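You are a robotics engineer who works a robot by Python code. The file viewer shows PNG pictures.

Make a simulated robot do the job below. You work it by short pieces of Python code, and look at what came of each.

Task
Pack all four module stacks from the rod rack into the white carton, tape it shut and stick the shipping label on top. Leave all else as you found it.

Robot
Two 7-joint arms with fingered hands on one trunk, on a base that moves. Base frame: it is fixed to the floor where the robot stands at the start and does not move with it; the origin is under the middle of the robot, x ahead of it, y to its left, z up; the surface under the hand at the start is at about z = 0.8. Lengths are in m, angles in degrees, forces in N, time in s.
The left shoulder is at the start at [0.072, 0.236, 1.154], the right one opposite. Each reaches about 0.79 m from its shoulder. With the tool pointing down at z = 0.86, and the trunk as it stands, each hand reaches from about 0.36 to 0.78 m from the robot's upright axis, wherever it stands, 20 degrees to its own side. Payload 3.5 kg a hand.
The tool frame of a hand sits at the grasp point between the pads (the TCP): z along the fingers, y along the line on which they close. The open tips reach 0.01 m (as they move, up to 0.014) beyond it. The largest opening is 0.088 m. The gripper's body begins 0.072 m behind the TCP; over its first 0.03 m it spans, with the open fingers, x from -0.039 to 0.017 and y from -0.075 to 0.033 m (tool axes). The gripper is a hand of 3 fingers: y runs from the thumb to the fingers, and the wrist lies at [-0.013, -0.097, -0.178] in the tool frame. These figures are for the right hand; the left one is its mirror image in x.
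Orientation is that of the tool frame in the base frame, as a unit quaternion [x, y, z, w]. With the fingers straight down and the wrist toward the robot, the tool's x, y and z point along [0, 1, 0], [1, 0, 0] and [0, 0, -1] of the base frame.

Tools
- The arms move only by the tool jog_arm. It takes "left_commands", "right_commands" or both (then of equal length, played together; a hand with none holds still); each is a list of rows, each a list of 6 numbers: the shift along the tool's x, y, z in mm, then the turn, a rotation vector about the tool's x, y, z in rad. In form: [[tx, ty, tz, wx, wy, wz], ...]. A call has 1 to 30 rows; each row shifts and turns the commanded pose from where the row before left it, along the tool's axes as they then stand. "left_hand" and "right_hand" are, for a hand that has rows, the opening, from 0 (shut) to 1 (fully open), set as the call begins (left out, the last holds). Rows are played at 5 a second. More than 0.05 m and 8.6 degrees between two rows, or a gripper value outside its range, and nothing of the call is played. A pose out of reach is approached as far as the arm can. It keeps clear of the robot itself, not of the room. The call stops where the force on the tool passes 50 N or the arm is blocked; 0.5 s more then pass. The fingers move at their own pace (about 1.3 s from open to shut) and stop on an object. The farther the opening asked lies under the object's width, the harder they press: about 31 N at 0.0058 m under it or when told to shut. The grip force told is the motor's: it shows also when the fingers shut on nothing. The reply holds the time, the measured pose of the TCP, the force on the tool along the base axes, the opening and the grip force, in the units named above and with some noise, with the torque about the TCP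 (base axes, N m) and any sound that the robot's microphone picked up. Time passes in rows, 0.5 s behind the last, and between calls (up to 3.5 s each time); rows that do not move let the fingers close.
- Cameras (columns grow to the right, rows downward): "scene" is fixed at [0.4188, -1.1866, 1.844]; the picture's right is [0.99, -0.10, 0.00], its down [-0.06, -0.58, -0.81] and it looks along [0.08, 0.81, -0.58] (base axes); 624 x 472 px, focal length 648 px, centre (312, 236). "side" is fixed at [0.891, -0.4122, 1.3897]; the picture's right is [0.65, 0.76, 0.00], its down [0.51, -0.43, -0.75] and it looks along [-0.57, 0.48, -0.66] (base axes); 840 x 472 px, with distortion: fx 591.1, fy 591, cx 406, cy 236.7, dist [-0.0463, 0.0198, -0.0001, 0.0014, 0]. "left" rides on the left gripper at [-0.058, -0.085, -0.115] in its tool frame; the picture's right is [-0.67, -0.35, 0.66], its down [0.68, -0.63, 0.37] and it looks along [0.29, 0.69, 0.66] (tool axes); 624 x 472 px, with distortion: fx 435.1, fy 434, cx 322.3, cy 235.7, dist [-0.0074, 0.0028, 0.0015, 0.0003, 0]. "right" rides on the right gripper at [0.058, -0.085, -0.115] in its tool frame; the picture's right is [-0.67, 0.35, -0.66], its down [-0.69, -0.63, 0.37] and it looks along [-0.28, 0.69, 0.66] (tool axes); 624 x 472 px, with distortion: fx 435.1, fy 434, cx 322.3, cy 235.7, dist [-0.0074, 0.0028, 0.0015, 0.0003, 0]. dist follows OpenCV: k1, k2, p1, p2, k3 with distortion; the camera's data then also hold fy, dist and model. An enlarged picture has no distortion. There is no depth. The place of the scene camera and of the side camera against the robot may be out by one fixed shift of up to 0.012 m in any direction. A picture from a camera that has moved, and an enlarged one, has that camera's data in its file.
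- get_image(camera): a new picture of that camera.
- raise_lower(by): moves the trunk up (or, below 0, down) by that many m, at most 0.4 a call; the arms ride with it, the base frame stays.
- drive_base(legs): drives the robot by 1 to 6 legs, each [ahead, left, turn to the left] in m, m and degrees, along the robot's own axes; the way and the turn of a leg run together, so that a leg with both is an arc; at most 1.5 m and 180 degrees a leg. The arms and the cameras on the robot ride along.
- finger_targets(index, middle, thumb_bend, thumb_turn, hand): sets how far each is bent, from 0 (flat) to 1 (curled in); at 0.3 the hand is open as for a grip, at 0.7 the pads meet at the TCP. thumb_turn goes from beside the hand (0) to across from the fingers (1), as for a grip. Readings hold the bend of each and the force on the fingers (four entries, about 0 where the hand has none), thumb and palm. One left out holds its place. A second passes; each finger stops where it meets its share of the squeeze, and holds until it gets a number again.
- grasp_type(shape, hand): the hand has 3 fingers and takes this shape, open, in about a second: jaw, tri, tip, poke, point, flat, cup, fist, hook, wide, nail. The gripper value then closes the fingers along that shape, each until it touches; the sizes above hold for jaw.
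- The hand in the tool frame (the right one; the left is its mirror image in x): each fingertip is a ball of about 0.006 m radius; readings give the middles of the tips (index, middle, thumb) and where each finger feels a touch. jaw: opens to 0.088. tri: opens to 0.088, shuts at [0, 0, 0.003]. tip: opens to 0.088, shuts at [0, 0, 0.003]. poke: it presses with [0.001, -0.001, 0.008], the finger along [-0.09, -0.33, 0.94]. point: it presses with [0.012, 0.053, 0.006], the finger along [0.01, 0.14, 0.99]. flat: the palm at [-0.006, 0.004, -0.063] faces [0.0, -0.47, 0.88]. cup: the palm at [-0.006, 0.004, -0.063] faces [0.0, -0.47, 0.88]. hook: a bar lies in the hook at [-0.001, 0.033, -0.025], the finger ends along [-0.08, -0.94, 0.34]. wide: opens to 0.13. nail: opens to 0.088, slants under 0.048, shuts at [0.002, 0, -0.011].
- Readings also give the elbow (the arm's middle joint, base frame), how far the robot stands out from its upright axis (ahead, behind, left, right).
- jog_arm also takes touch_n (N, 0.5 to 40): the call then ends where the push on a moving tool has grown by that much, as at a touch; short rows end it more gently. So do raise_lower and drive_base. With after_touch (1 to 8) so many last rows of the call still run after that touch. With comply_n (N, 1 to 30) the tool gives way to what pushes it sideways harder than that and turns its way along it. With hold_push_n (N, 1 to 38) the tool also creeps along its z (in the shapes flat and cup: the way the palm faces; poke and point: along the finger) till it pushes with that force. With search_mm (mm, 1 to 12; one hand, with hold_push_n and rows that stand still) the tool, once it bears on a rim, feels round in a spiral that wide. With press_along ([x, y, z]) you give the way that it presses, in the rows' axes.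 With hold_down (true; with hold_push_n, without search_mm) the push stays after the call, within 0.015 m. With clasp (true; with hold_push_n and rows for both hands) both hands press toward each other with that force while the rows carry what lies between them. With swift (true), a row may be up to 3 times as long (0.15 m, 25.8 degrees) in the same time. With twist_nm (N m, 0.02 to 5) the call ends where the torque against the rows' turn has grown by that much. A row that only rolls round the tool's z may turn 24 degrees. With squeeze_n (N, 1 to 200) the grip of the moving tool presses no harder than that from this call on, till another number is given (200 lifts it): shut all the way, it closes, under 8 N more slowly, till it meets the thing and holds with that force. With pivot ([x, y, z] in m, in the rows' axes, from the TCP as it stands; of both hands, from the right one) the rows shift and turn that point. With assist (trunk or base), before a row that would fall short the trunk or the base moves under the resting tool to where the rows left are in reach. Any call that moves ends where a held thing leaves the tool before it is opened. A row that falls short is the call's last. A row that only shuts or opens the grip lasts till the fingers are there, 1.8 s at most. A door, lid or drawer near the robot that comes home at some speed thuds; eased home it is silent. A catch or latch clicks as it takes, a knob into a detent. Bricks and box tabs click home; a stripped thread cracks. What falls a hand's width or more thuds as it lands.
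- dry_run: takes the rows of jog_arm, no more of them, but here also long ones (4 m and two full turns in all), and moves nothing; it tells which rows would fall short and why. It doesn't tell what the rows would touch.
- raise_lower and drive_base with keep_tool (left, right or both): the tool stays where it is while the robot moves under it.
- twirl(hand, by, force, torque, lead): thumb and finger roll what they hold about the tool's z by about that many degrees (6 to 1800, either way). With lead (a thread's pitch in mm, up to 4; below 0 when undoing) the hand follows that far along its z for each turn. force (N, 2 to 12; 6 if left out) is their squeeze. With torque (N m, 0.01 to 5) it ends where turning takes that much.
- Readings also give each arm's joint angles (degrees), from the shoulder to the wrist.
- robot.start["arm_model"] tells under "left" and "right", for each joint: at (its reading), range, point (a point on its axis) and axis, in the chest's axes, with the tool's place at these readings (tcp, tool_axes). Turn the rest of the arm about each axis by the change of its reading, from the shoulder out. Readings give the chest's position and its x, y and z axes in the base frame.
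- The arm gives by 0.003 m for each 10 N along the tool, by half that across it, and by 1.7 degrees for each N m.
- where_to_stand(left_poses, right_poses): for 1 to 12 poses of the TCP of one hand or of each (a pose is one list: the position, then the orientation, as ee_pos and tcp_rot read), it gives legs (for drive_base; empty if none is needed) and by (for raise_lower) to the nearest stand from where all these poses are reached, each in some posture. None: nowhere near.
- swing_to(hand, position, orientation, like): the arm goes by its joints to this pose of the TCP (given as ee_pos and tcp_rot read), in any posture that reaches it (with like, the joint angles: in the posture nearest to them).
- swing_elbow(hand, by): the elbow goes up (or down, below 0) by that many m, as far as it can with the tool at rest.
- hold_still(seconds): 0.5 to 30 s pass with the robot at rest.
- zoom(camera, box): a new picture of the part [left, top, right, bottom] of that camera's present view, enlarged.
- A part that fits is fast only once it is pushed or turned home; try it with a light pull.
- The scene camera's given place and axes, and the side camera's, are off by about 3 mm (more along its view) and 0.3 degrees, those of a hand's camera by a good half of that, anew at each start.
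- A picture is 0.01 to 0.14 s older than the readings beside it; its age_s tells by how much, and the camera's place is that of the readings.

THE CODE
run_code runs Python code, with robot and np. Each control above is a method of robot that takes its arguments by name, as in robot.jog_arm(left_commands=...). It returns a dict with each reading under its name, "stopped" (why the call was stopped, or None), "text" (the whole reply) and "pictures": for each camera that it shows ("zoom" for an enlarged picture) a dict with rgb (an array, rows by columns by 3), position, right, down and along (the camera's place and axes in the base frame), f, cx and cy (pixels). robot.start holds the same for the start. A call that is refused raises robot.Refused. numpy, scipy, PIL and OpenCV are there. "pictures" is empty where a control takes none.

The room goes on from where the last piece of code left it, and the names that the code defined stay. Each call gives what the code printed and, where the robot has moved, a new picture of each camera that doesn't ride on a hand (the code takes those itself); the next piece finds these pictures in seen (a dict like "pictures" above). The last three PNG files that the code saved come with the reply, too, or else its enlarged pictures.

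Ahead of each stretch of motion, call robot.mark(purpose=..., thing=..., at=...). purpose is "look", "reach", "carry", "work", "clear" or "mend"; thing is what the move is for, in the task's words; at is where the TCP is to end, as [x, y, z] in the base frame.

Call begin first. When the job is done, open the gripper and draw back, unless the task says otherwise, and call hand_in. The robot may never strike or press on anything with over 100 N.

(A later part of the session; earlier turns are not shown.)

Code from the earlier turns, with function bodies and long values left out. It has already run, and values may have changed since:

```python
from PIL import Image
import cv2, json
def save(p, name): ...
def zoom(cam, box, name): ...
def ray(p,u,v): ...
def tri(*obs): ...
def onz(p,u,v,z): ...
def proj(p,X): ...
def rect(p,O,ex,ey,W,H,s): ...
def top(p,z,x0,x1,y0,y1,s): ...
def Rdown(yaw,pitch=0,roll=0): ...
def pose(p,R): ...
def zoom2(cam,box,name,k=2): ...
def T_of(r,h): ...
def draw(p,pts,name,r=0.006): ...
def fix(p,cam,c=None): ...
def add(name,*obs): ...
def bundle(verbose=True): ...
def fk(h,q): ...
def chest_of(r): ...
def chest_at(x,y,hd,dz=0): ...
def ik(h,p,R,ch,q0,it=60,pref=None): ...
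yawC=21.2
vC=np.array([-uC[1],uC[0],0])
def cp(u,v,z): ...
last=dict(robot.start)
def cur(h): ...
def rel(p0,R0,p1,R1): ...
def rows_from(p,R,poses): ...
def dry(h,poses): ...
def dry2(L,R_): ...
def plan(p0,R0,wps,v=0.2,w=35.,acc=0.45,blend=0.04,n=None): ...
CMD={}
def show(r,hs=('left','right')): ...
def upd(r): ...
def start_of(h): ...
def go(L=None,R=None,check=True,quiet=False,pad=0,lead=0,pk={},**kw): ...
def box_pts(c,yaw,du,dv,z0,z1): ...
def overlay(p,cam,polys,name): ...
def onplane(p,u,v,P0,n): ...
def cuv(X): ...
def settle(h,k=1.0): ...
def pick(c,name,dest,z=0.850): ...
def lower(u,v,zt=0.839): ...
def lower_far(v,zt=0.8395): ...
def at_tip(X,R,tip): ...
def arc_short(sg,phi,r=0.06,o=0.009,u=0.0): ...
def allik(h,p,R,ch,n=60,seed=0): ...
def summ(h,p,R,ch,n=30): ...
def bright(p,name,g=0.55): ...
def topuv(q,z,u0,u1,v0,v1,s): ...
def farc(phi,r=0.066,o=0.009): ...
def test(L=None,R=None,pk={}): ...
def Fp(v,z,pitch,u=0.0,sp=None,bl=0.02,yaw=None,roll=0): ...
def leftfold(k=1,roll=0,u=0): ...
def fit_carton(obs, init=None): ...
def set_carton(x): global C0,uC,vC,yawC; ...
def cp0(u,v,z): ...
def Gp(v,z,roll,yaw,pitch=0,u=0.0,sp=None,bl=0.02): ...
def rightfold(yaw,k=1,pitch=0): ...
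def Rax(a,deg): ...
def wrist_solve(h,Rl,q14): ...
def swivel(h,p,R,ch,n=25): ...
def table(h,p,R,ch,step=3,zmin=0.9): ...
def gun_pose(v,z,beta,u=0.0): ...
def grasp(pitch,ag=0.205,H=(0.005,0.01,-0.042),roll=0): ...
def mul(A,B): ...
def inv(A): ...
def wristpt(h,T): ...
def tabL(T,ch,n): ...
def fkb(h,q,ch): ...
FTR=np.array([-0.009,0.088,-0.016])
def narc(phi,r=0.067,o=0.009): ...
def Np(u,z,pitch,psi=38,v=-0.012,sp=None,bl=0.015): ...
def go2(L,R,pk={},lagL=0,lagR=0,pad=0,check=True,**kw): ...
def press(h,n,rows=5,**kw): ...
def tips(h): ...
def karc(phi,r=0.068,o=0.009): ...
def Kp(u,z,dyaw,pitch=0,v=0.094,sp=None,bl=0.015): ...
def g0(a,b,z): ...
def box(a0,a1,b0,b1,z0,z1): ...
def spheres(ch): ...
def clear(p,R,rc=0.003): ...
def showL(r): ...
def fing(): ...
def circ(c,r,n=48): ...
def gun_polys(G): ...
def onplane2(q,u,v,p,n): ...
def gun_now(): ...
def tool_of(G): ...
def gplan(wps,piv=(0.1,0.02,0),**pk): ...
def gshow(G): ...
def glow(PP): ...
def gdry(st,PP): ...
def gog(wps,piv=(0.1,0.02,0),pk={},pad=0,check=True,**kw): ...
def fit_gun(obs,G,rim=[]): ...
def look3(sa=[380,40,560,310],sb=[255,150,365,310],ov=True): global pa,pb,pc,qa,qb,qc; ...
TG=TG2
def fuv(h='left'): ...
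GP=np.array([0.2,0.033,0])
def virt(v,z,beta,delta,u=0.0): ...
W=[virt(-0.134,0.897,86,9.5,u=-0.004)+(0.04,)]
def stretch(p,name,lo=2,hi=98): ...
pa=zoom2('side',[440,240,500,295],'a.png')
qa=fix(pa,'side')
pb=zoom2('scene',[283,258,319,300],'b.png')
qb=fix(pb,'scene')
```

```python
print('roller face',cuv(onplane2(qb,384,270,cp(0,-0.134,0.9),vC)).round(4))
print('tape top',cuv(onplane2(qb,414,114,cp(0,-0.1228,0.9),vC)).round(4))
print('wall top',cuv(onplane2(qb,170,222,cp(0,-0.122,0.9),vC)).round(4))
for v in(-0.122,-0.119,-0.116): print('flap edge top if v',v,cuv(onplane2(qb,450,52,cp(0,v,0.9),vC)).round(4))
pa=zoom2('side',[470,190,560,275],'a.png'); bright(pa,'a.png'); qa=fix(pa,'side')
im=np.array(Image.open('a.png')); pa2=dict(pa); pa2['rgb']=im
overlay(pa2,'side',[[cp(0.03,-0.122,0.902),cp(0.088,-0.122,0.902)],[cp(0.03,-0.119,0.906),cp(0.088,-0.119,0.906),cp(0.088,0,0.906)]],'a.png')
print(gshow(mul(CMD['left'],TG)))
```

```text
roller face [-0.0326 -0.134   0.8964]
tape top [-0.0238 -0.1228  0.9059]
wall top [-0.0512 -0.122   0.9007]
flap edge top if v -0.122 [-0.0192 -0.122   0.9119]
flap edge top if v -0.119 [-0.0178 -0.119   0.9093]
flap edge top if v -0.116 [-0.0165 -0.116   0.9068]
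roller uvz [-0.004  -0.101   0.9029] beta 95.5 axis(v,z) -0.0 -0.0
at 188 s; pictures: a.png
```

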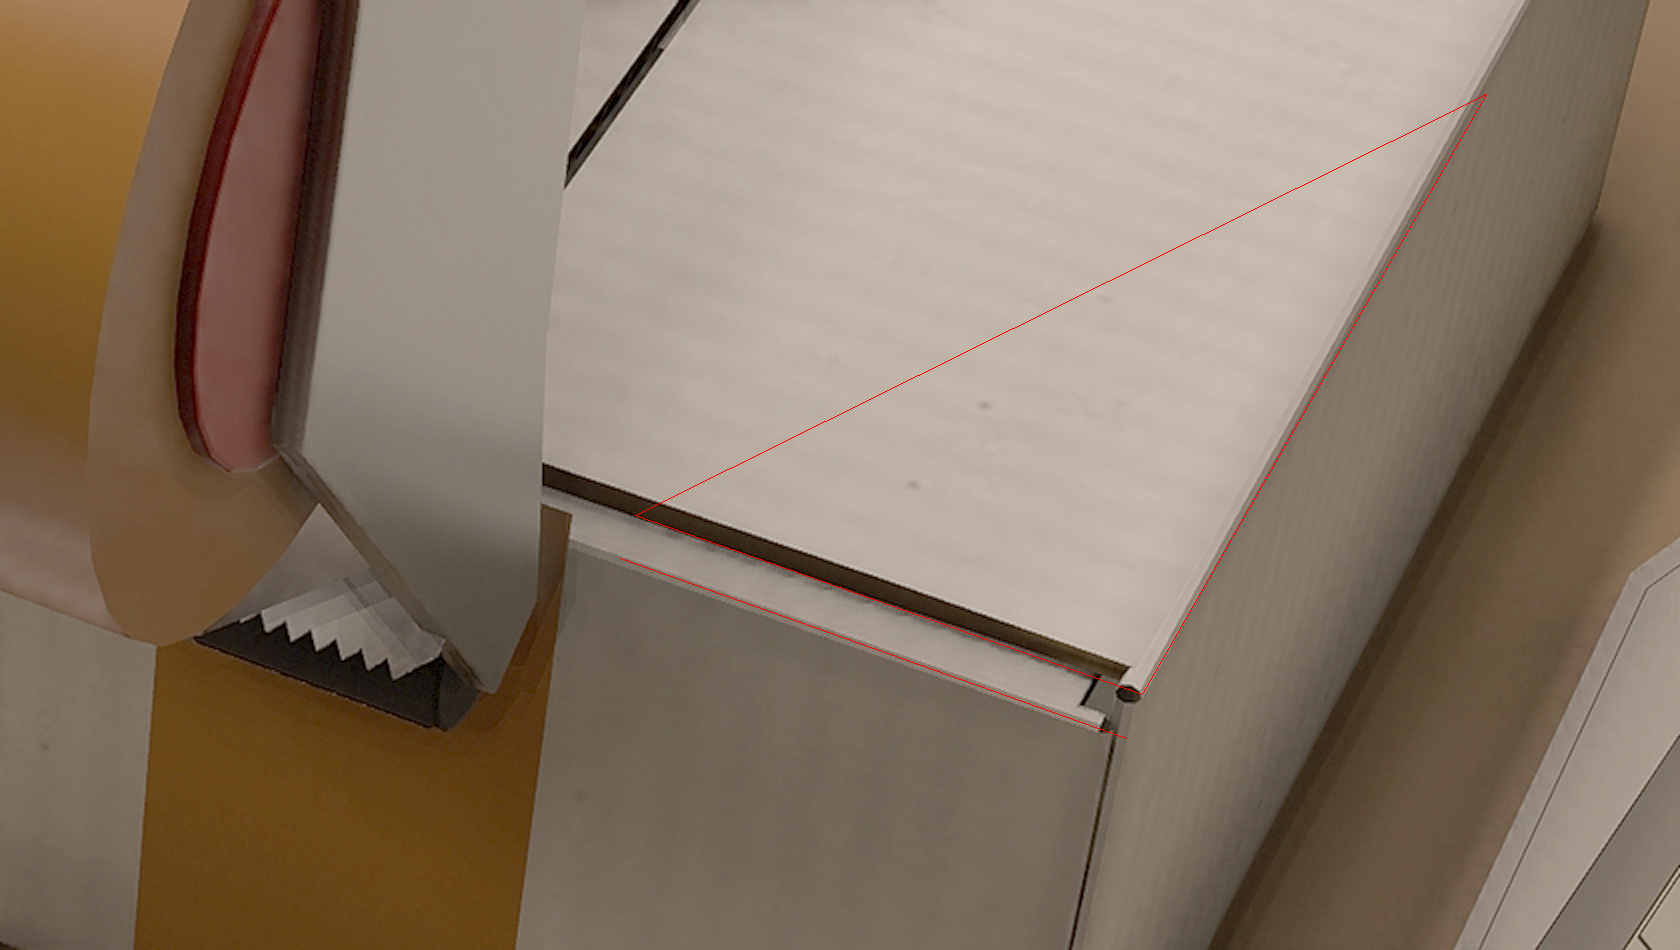

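```python
W=[virt(-0.1335,0.905,85,8.5,u=-0.002)+(0.025,0.003),virt(-0.129,0.9125,83,6.5,u=0.0)+(0.025,0.003),virt(-0.122,0.917,81,4,u=0.001)+(0.025,0.003),virt(-0.112,0.9178,79,2.5,u=0.001)+(0.03,0.003),virt(-0.08,0.9155,77,2,u=0.001)+(0.04,)]
robot.mark(purpose="work",thing="tape on the carton",at=[float(x) for x in tool_of(W[-1][:2])[0]])
r=gog(W,piv=(0.03,0,0),pk=dict(v=0.03,w=12),pad=1); fing(); print(fuv(),fuv('right'))
pa=zoom2('side',[400,110,580,300],'a.png'); pb=zoom2('scene',[255,205,335,295],'b.png'); qb=fix(pb,'scene'); qa=fix(pa,'side')
```

```text
13 rows
t 191.0 stopped: None
left [0.5567, 0.0652, 1.1274] [0.685, 0.011, 0.728, 0.036] F [0.2, -0.5, 3.1] M [-0.09, 0.04, 0.02] w 0.0194 g 61.6 q [95.5, 49.1, -87.7, 96.3, -19.0, -38.4, 47.0] el [0.2411, 0.4134, 1.1922]
  | ["left joints allow a turn about the tool's z of: [70.0, -120.0]", 'heard: rip, rip']
roller uvz [ 0.0004 -0.0707  0.9181] beta 78.8 axis(v,z) 0.2 -0.3
bend [0.91, 0.92, 0.9, 0.84] F [27.7, 6.9, 0.0, 0.0, 48.2, 39.3] tips [[-0.0018, -0.0105, -0.0355], [0.0093, -0.014, -0.0355], [-0.017, 0.0172, -0.0196]] touch [[-0.0106, 0.0207, -0.0627], [0.0078, -0.0134, -0.0382], [-0.012, -0.0131, -0.04]] f [1.88, -4.16, -4.19] M [-0.09, 0.04, 0.02] None
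('F uvz', array([ 0. , -0.5,  3.1]), 'M', array([-0.07,  0.07,  0.02])) ('F uvz', array([ 1.6, -0.2,  9.5]), 'M', array([ 0.26, -0.47, -0.04]))
at 191 s; pictures: scene, side, a.png, b.png
```

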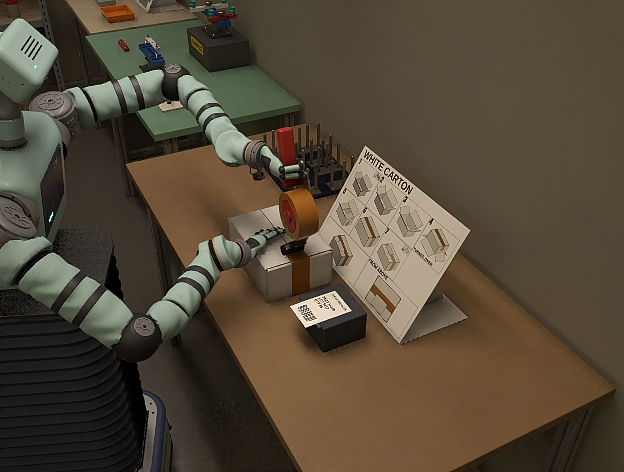

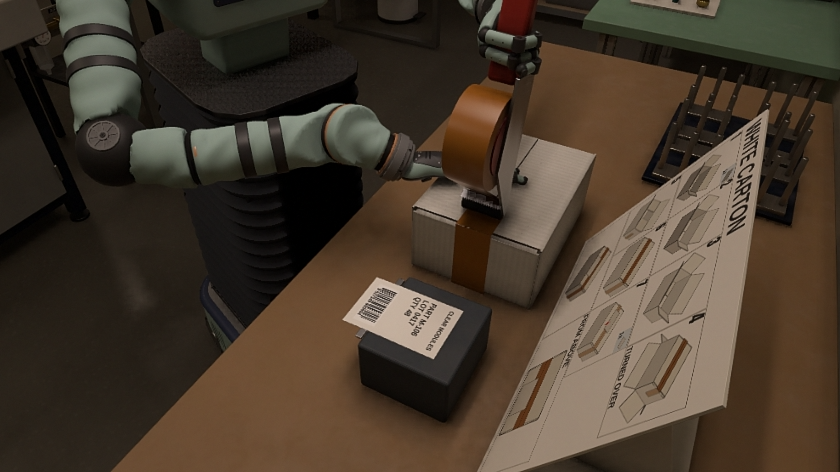

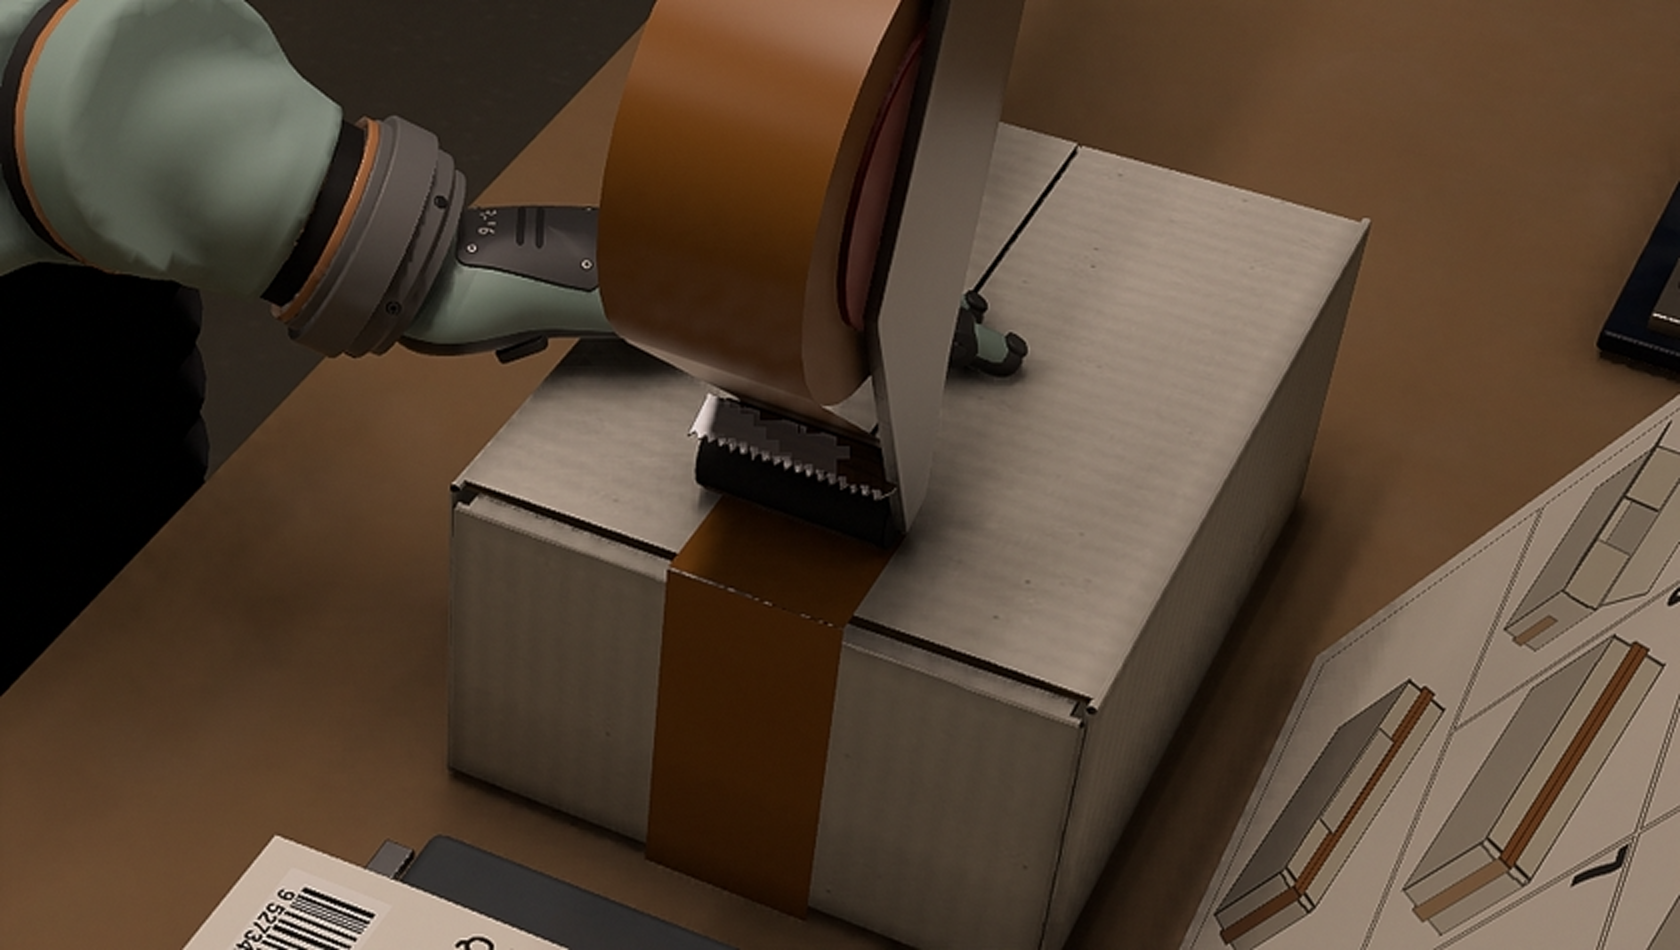

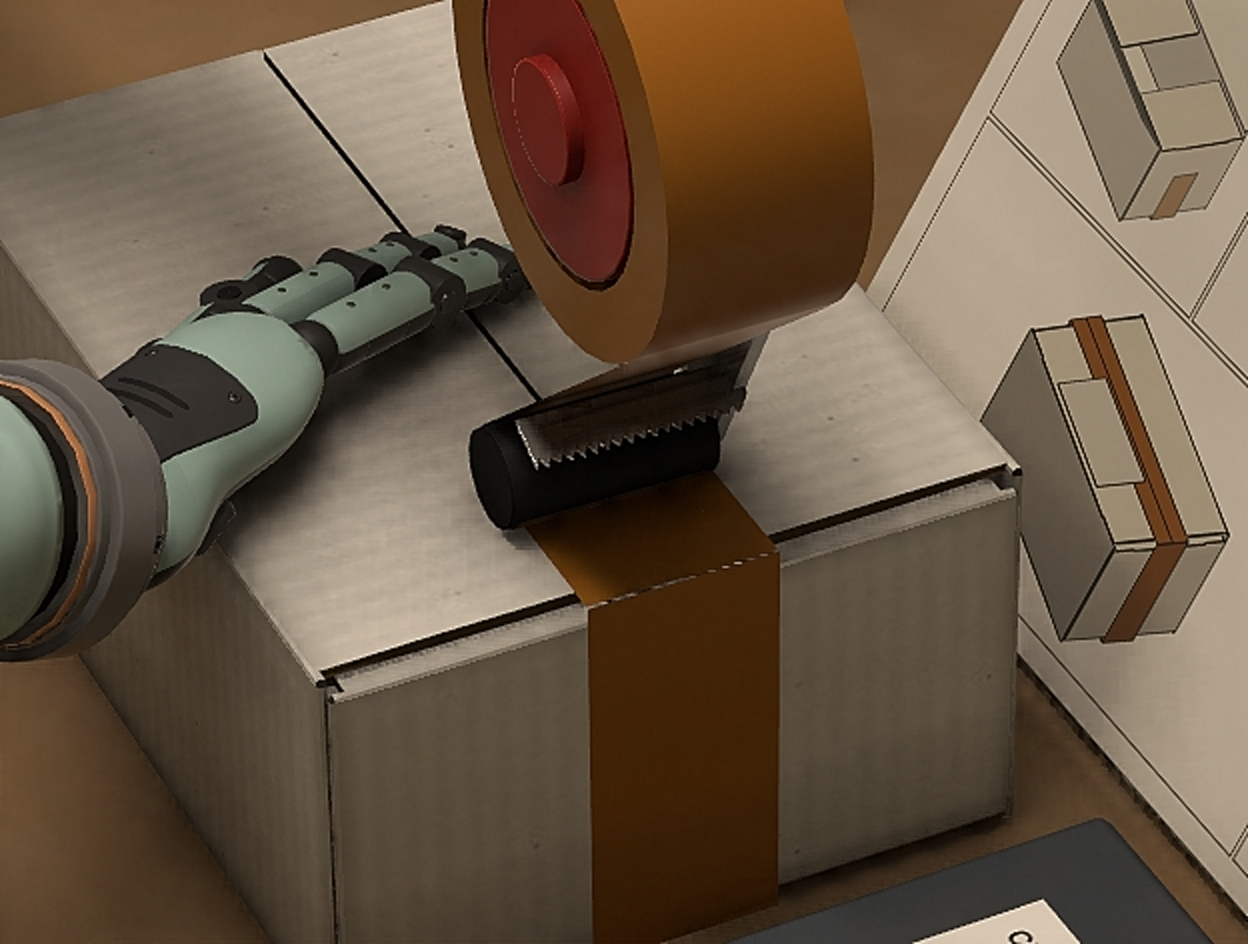

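```python
print('roller face',cuv(onz(qb,491,476,0.917)).round(4), 'far end top',cuv(onz(qa,893,517,0.917)).round(4))
R2=Rdown(yawC+25,-22,0); R1=Rdown(yawC+25,-26,0)
CMD.pop('right',None)
W=[at_tip(cp(0.012,0,0.918),R1,FTR)+(0.08,0.008),at_tip(cp(-0.048,-0.003,0.919),R2,FTR)+(0.15,0.008),at_tip(cp(-0.054,-0.003,0.911),R2,FTR)+(0.06,)]
robot.mark(purpose="work",thing="carton",at=[float(x) for x in W[-1][0]])
go(R=W)
press('right',10,rows=4); print(tips('right')); print(fuv(),fuv('right'))
pa=zoom2('side',[400,90,600,300],'a.png'); pb=zoom2('scene',[225,165,335,295],'b.png'); qb=fix(pb,'scene'); qa=fix(pa,'side')
```

```text
roller face [-0.0289 -0.0819  0.917 ] far end top [ 0.0218 -0.0888  0.917 ]
t 192.7 stopped: None
right [0.3713, 0.056, 0.8613] [0.374, 0.909, 0.172, 0.069] F [0.0, 0.9, 1.9] M [0.03, -0.05, -0.06] w 0.0001 g 0.0 q [47.8, 40.1, -55.9, 113.7, 37.4, -53.8, 52.4] el [0.1547, -0.3281, 0.9767]
  | ["right joints allow a turn about the tool's z of: [80.0, -30.0]"]
t 194.0 stopped: None
right [0.3707, 0.0544, 0.8585] [0.373, 0.908, 0.176, 0.073] F [1.0, 0.0, 6.0] M [0.3, -0.31, -0.04] w 0.0001 g 0.1 q [46.9, 39.9, -55.8, 113.4, 36.1, -52.5, 51.9] el [0.1529, -0.3285, 0.9747]
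  | ["right joints allow a turn about the tool's z of: [80.0, -30.0]"]
[[-0.0696  0.0107  0.9094]
 [-0.0537 -0.0029  0.9111]
 [-0.1143  0.0163  0.9128]]
('F uvz', array([ 0.5, -0.7,  3.9]), 'M', array([-0.02,  0.17, -0.02])) ('F uvz', array([ 0.9, -0.3,  6. ]), 'M', array([ 0.17, -0.39, -0.04]))
at 194 s; pictures: scene, side, a.png, b.png
```

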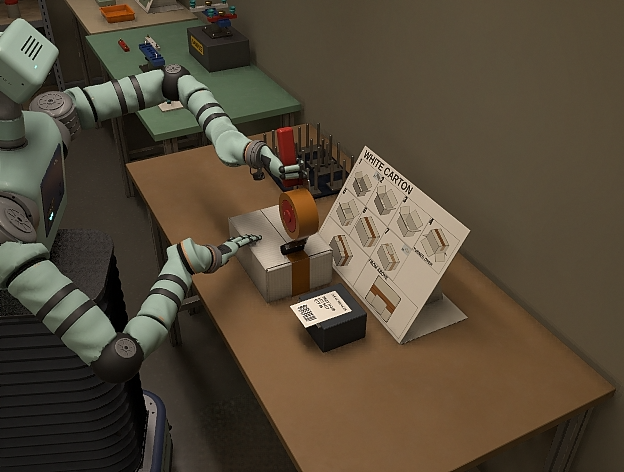

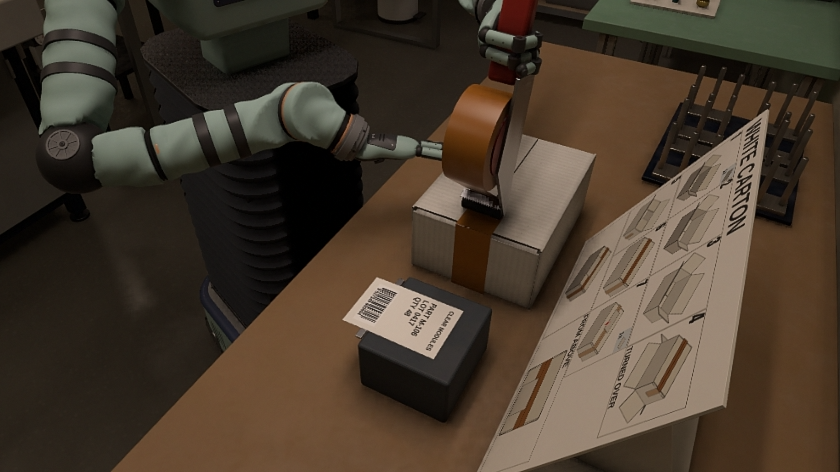

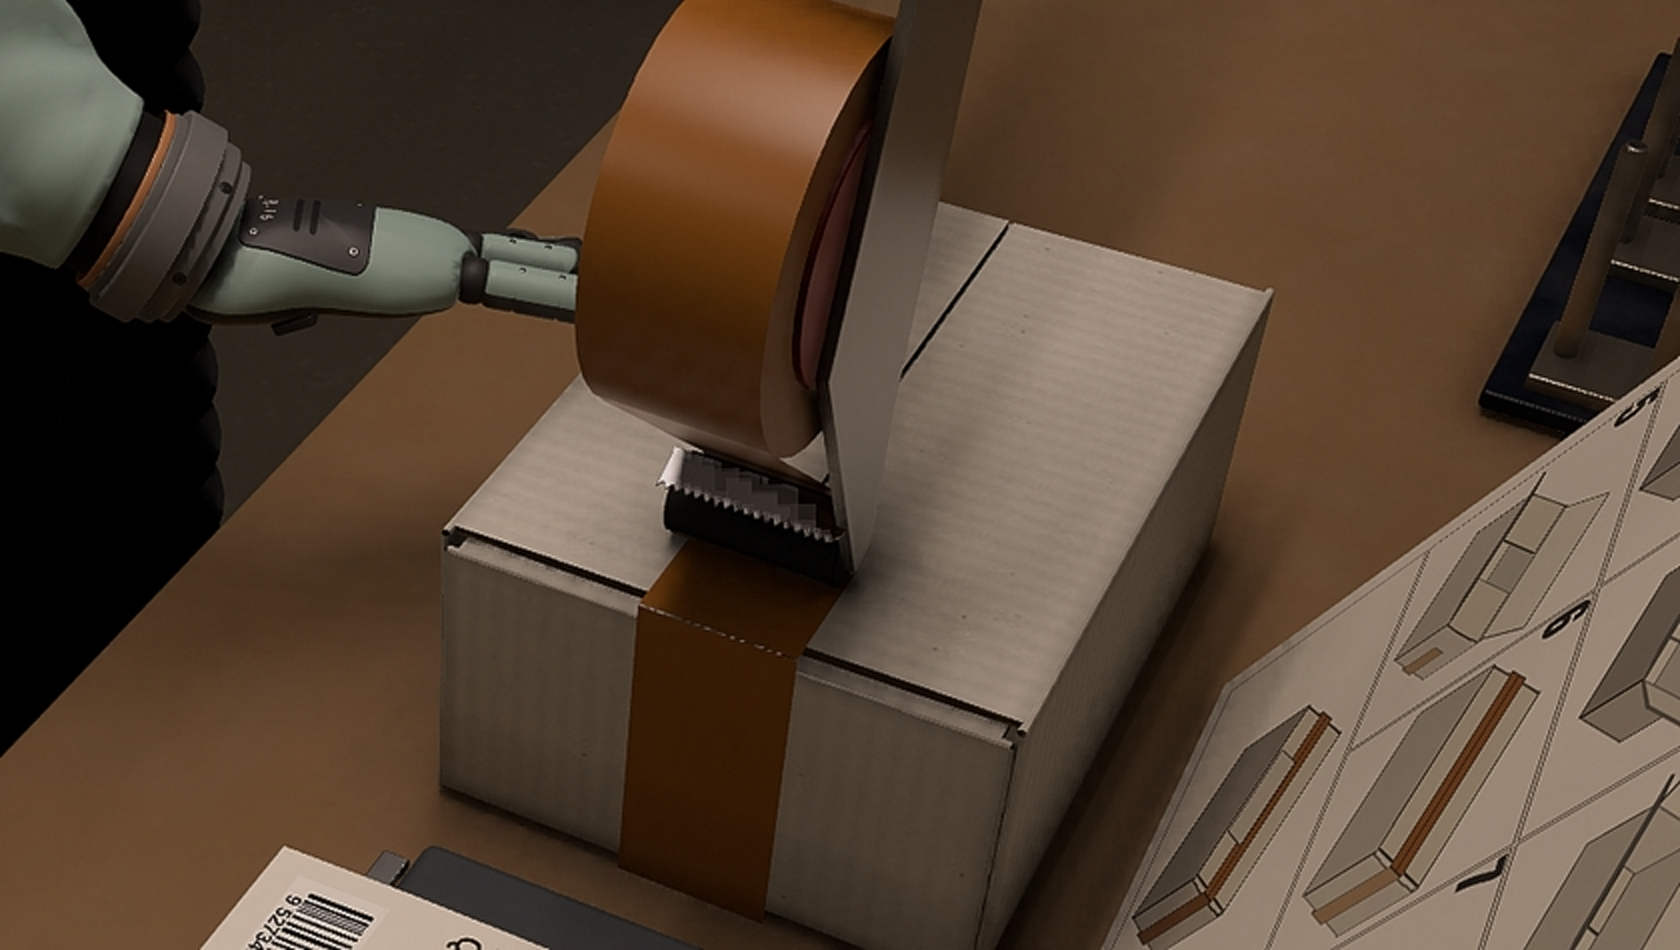

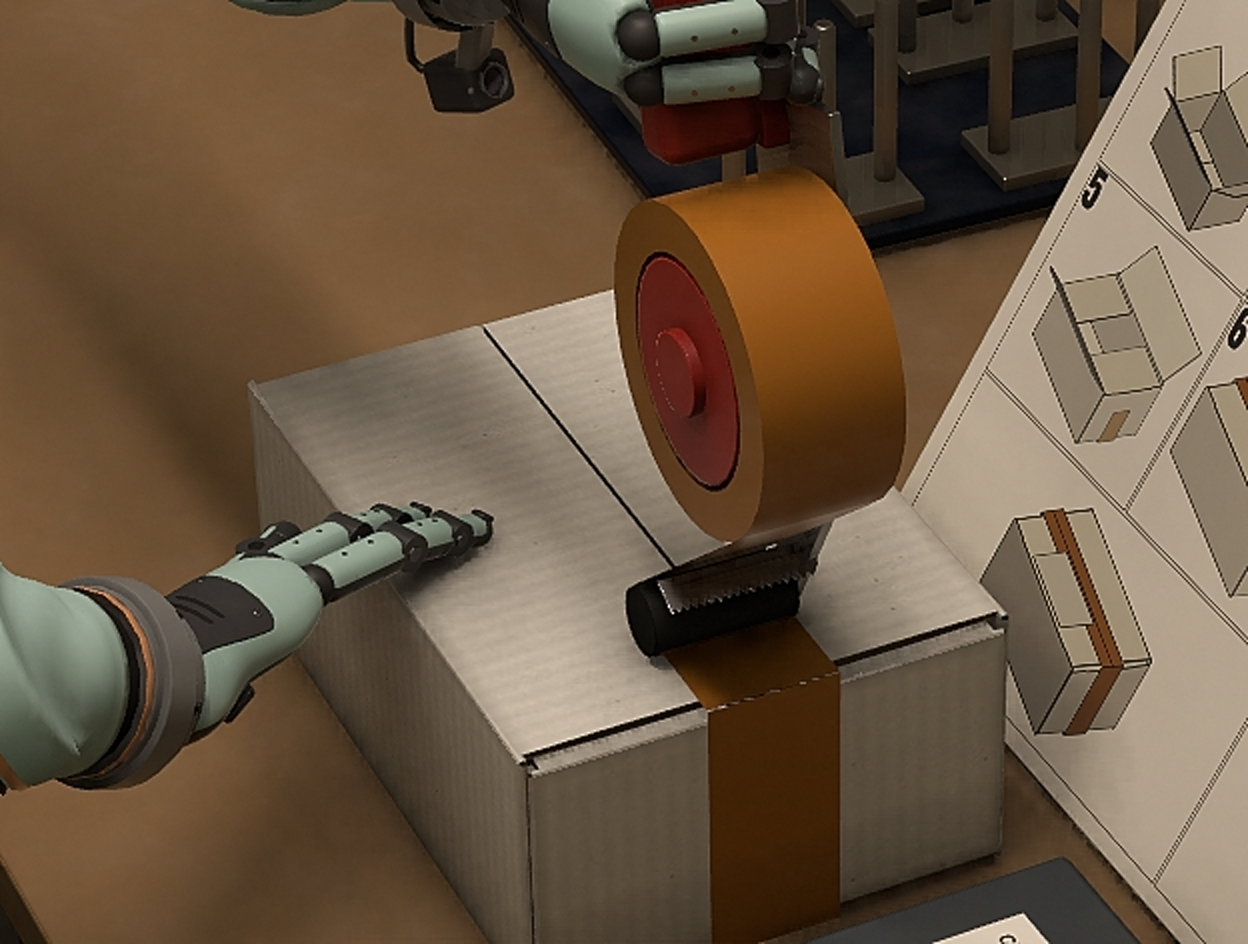

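```python
W=[virt(-0.05,0.9143,73,3.6,u=0.002)+(0.06,0.01),virt(0.0,0.914,64,5,u=0.003)+(0.07,0.01),virt(0.05,0.914,54,5.8,u=0.003)+(0.07,0.01),virt(0.102,0.914,42,6.5,u=0.003)+(0.07,)]
st,PP=gplan(W,piv=(0.05,0,0),v=0.07,w=16); print(gdry(st,PP))
print(robot.dry_run(left_commands=rows_from(*st,PP+[tool_of(virt(0.134,0.90,32,-6)),tool_of(virt(0.134,0.85,30,-10))]))['text'][:300])
robot.mark(purpose="work",thing="tape on the carton",at=[float(x) for x in tool_of(W[-1][:2])[0]])
r=gog(W,piv=(0.05,0,0),pk=dict(v=0.07,w=16)); fing(); print(fuv(),fuv('right'))
pa=zoom2('side',[400,20,620,300],'a.png'); pb=zoom2('scene',[200,135,340,295],'b.png'); qb=fix(pb,'scene'); qa=fix(pa,'side')
```

```text
(17, ['every row is in reach'])
every row is in reach
left fingertips at the last pose, as now bent (base frame): [[0.397, 0.409, 0.975], [0.393, 0.42, 0.976], [0.41, 0.385, 0.996]]
17 rows
t 197.9 stopped: None
left [0.4526, 0.3474, 1.0892] [0.583, 0.192, 0.761, 0.21] F [0.6, -0.6, 2.3] M [-0.7, -0.08, -0.02] w 0.0194 g 74.0 q [48.4, 83.5, -64.9, 110.3, -75.9, -66.0, 119.0] el [0.0727, 0.5721, 1.1286]
  | ["left joints allow a turn about the tool's z of: [50.0, -200.0]", 'heard: rip, rip, rip']
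roller uvz [-0.0004  0.1195  0.9047] beta 47.4 axis(v,z) -0.0 -0.5
bend [0.91, 0.92, 0.91, 0.84] F [32.4, 8.3, 0.0, 0.1, 63.3, 43.6] tips [[-0.0018, -0.0105, -0.0355], [0.0079, -0.0143, -0.0366], [-0.015, 0.0165, -0.0207]] touch [[-0.0094, 0.0201, -0.0631], [0.0079, -0.0132, -0.0382], [-0.0123, -0.0134, -0.0392]] f [0.06, -0.9, 3.12] M [-0.7, -0.08, -0.02] None
('F uvz', array([ 0.4, -0.8,  2.3]), 'M', array([-0.68,  0.17, -0.02])) ('F uvz', array([ 2.9, -1.2, 12.5]), 'M', array([ 0.4 , -0.66, -0.12]))
at 198 s; pictures: scene, side, a.png, b.png
```

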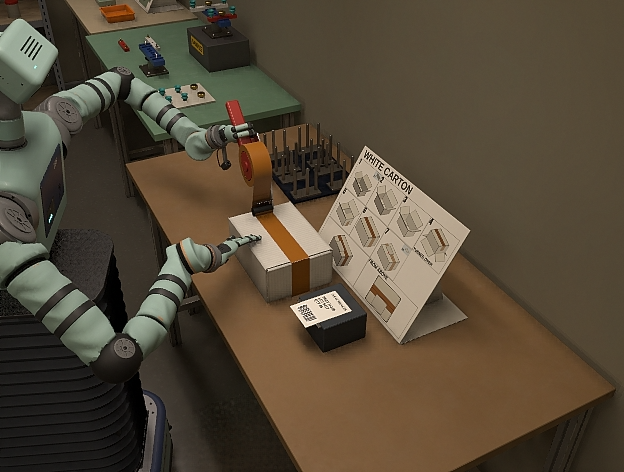

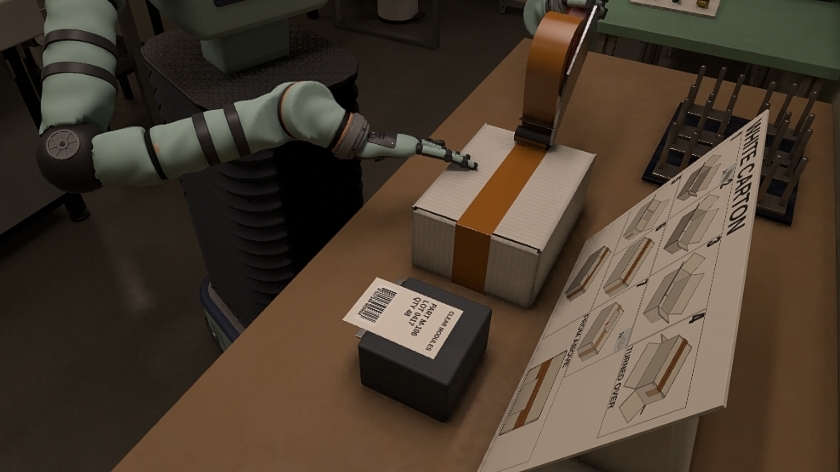

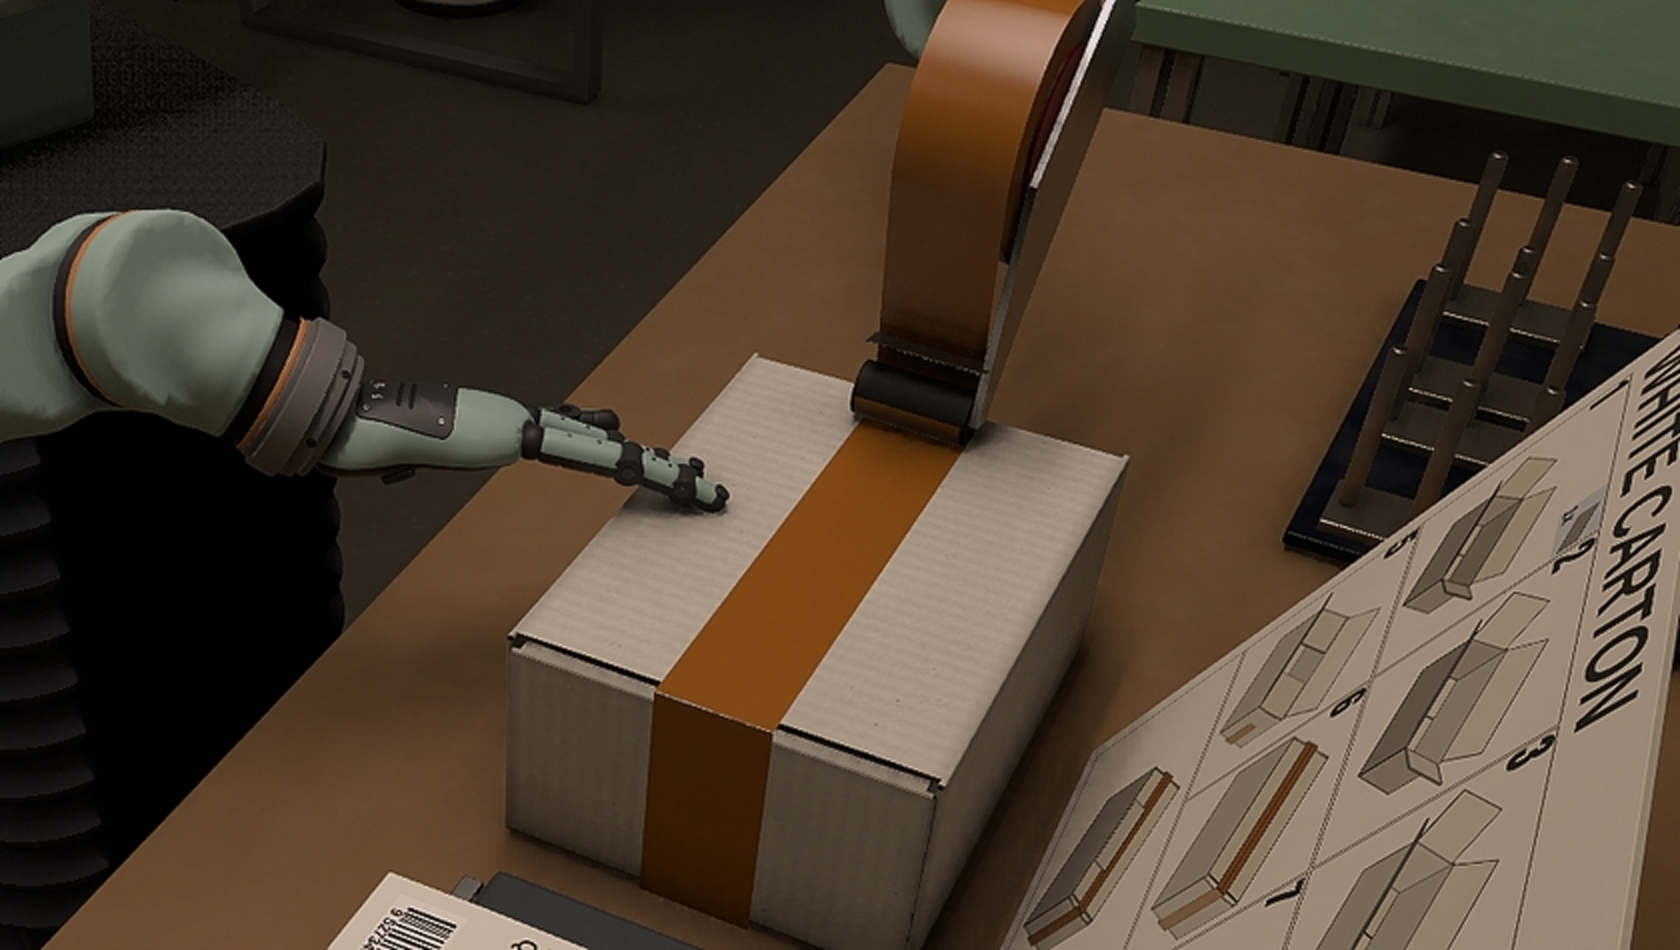

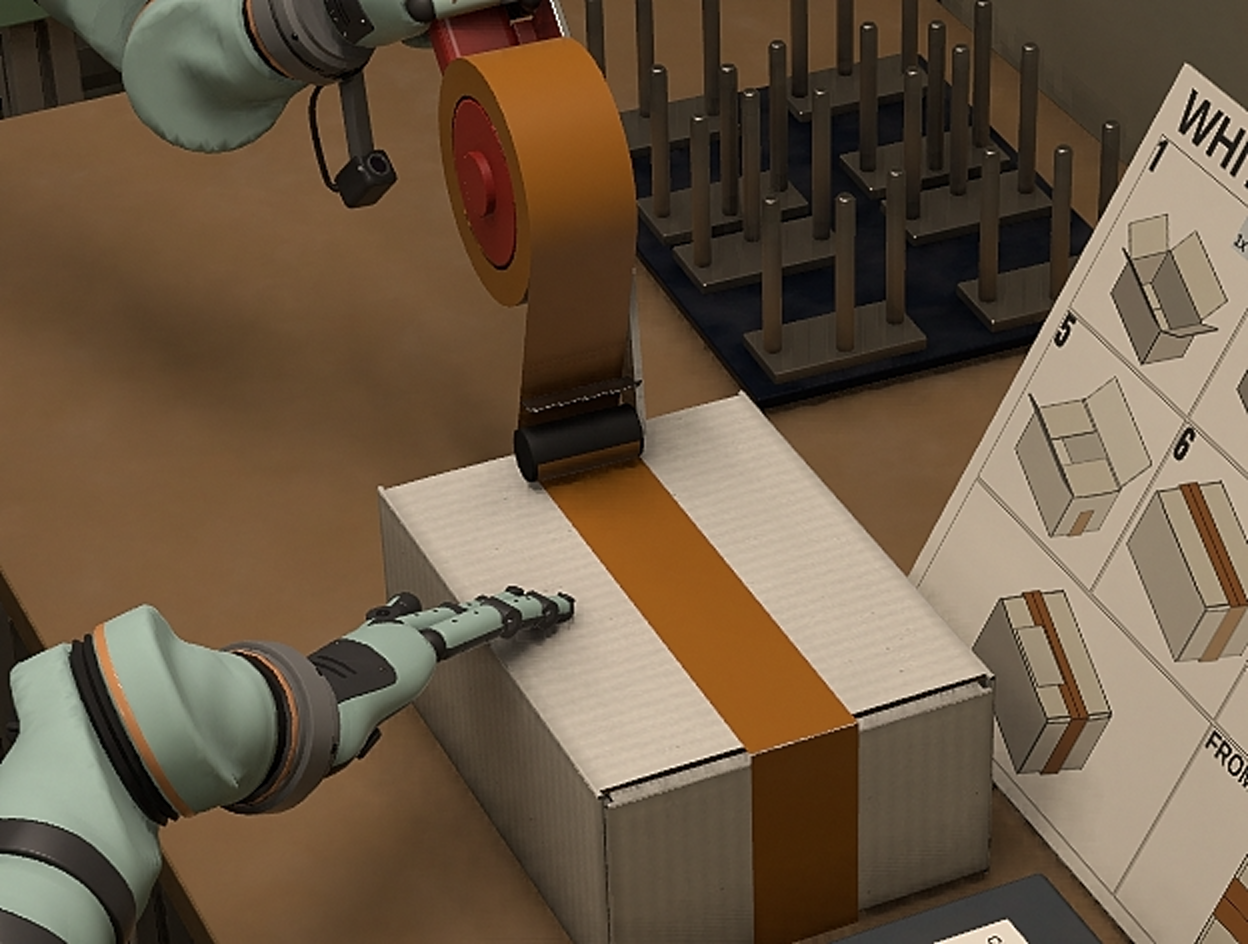

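```python
pa=zoom2('side',[490,0,630,165],'a.png'); pb=zoom2('scene',[220,130,290,225],'b.png'); qb=fix(pb,'scene'); qa=fix(pa,'side')
G=gun_pose(0.102,0.917,42,0.0); 
overlay(pa,'side',gun_polys(G)[:6]+[[cp(-0.088,0.116,0.906),cp(0.088,0.116,0.906)]],'a.png'); overlay(pb,'scene',gun_polys(G)[:6]+[[cp(-0.088,0.116,0.906),cp(0.088,0.116,0.906)]],'b.png')
```

```text
at 198 s; pictures: a.png, b.png
```

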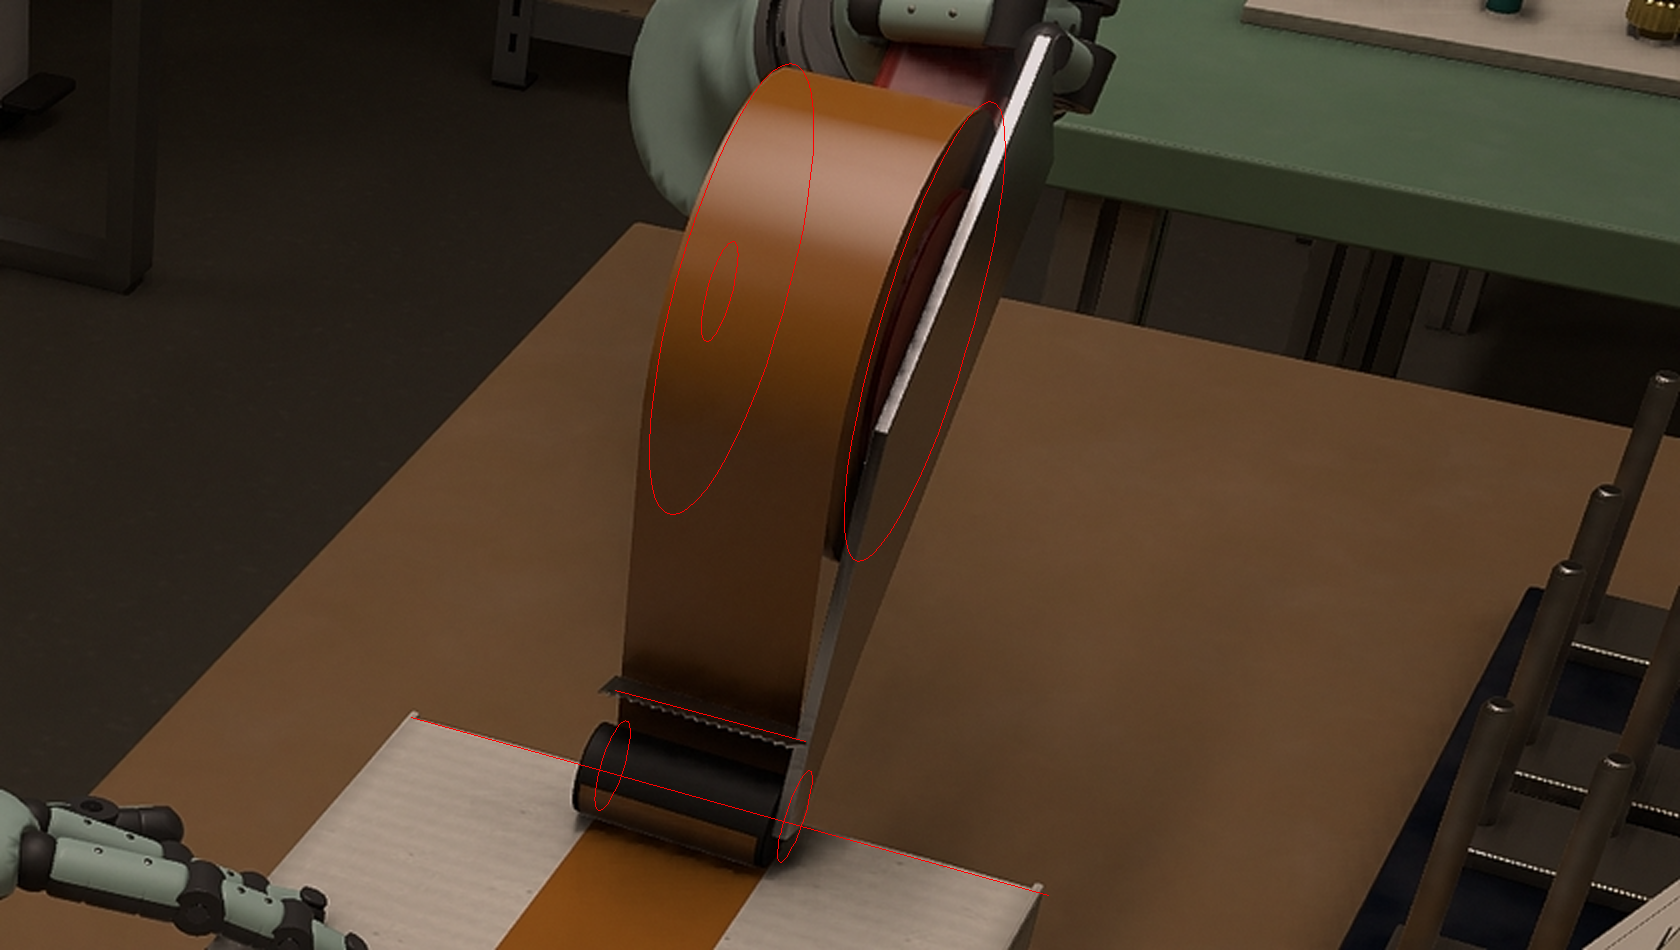

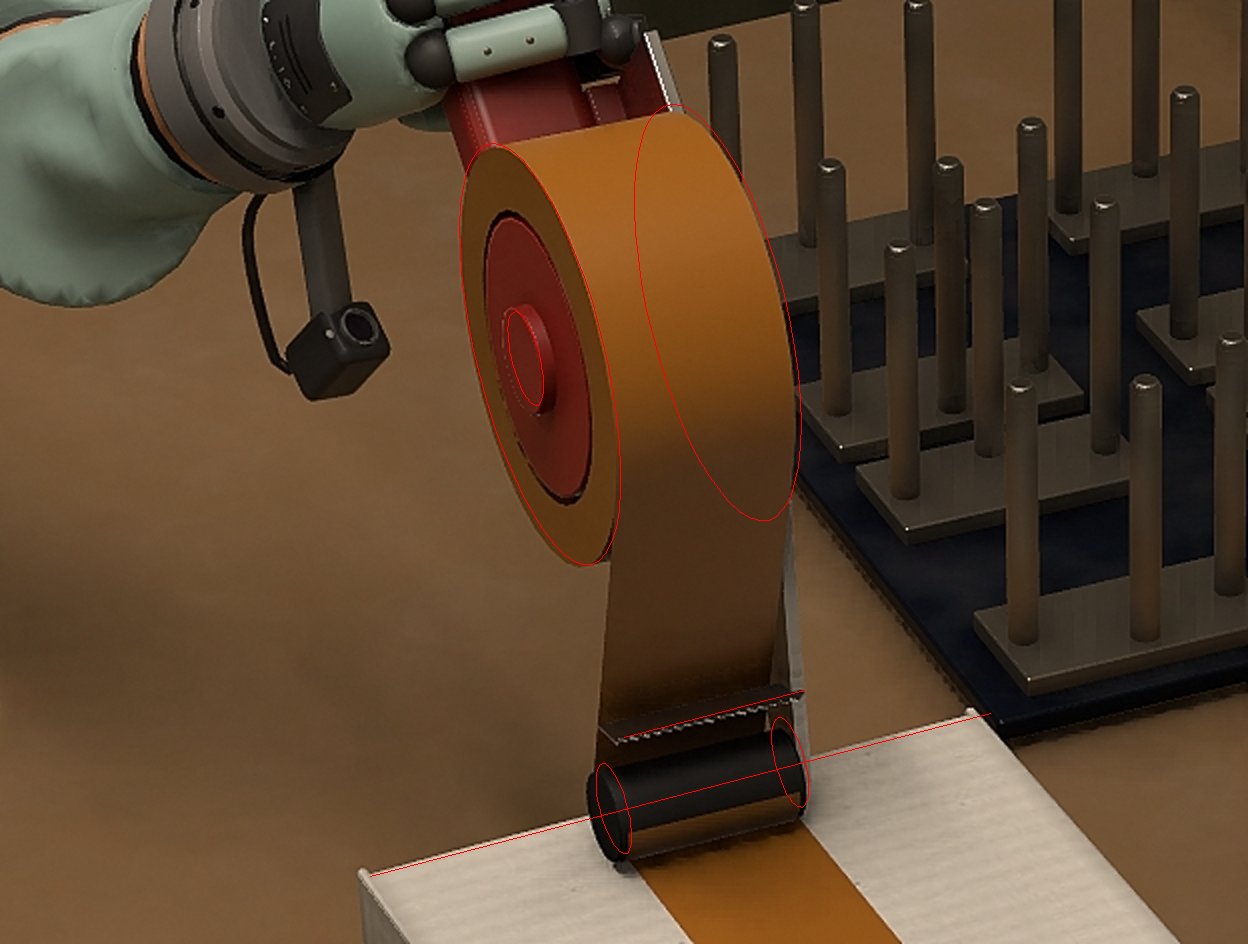

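```python
U=0.005
W=[virt(0.114,0.9145,38,5,u=U)+(0.03,0.003),virt(0.1235,0.9125,35,1.5,u=U)+(0.025,0.003),virt(0.1305,0.907,32,-2,u=U)+(0.025,0.003),virt(0.133,0.897,30,-6.5,u=U)+(0.03,0.003),virt(0.133,0.884,29,-8.5,u=U)+(0.03,)]
st,PP=gplan(W,piv=(0.08,0.01,0),v=0.04,w=14); print(gdry(st,PP)); T=PP[-1]; print('camera',cuv(T[0]+T[1]@[-0.058,-0.085,-0.115]).round(3),'wrist',cuv(T[0]+T[1]@[0.013,-0.097,-0.178]).round(3))
robot.mark(purpose="work",thing="tape on the carton",at=[float(x) for x in tool_of(W[-1][:2])[0]])
r=gog(W,piv=(0.08,0.01,0),pk=dict(v=0.04,w=14)); fing(); print(fuv(),fuv('right'))
pa=zoom2('side',[490,20,640,185],'a.png'); pb=zoom2('scene',[195,135,295,235],'b.png'); qb=fix(pb,'scene'); qa=fix(pa,'side')
G=gun_pose(0.134,0.884,29,0.0); 
overlay(pa,'side',gun_polys(G)[:6]+[[cp(-0.088,0.116,0.906),cp(0.088,0.116,0.906)]],'a.png'); overlay(pb,'scene',gun_polys(G)[:6]+[[cp(-0.088,0.116,0.906),cp(0.088,0.116,0.906)]],'b.png')
pc=zoom2('left',[0,0,624,472],'c.png')
```

```text
(16, ['every row is in reach'])
camera [-0.017  0.29   0.892] wrist [-0.073  0.367  0.892]
16 rows
t 202.3 stopped: None
left [0.4302, 0.4161, 1.0274] [0.454, 0.336, 0.749, 0.346] F [0.3, -0.5, -3.2] M [0.12, -0.11, 0.01] w 0.0202 g 61.0 q [32.8, 69.6, -56.5, 94.5, -72.1, -97.9, 148.8] el [0.0585, 0.5587, 1.0372]
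  | ["left joints allow a turn about the tool's z of: [360.0, -30.0]", 'heard: rip']
roller uvz [0.005  0.1181 0.9081] beta 20.3 axis(v,z) 0.2 0.2
bend [0.91, 0.92, 0.91, 0.83] F [26.4, 7.0, 0.1, 0.0, 45.0, 42.9] tips [[-0.0011, -0.0109, -0.0347], [0.0088, -0.014, -0.0345], [-0.0181, 0.0174, -0.0208]] touch [[-0.0099, 0.0195, -0.0633], [0.0076, -0.0126, -0.0375], [-0.012, -0.014, -0.0403]] f [0.06, -0.9, 3.12] M [0.12, -0.11, 0.01] None
('F uvz', array([ 0.1, -0.6, -3.2]), 'M', array([ 0.07, -0.14,  0.01])) ('F uvz', array([-0.4, -0.9,  9.8]), 'M', array([ 0.31, -0.66, -0.04]))
at 202 s; pictures: scene, side, a.png, b.png, c.png
```

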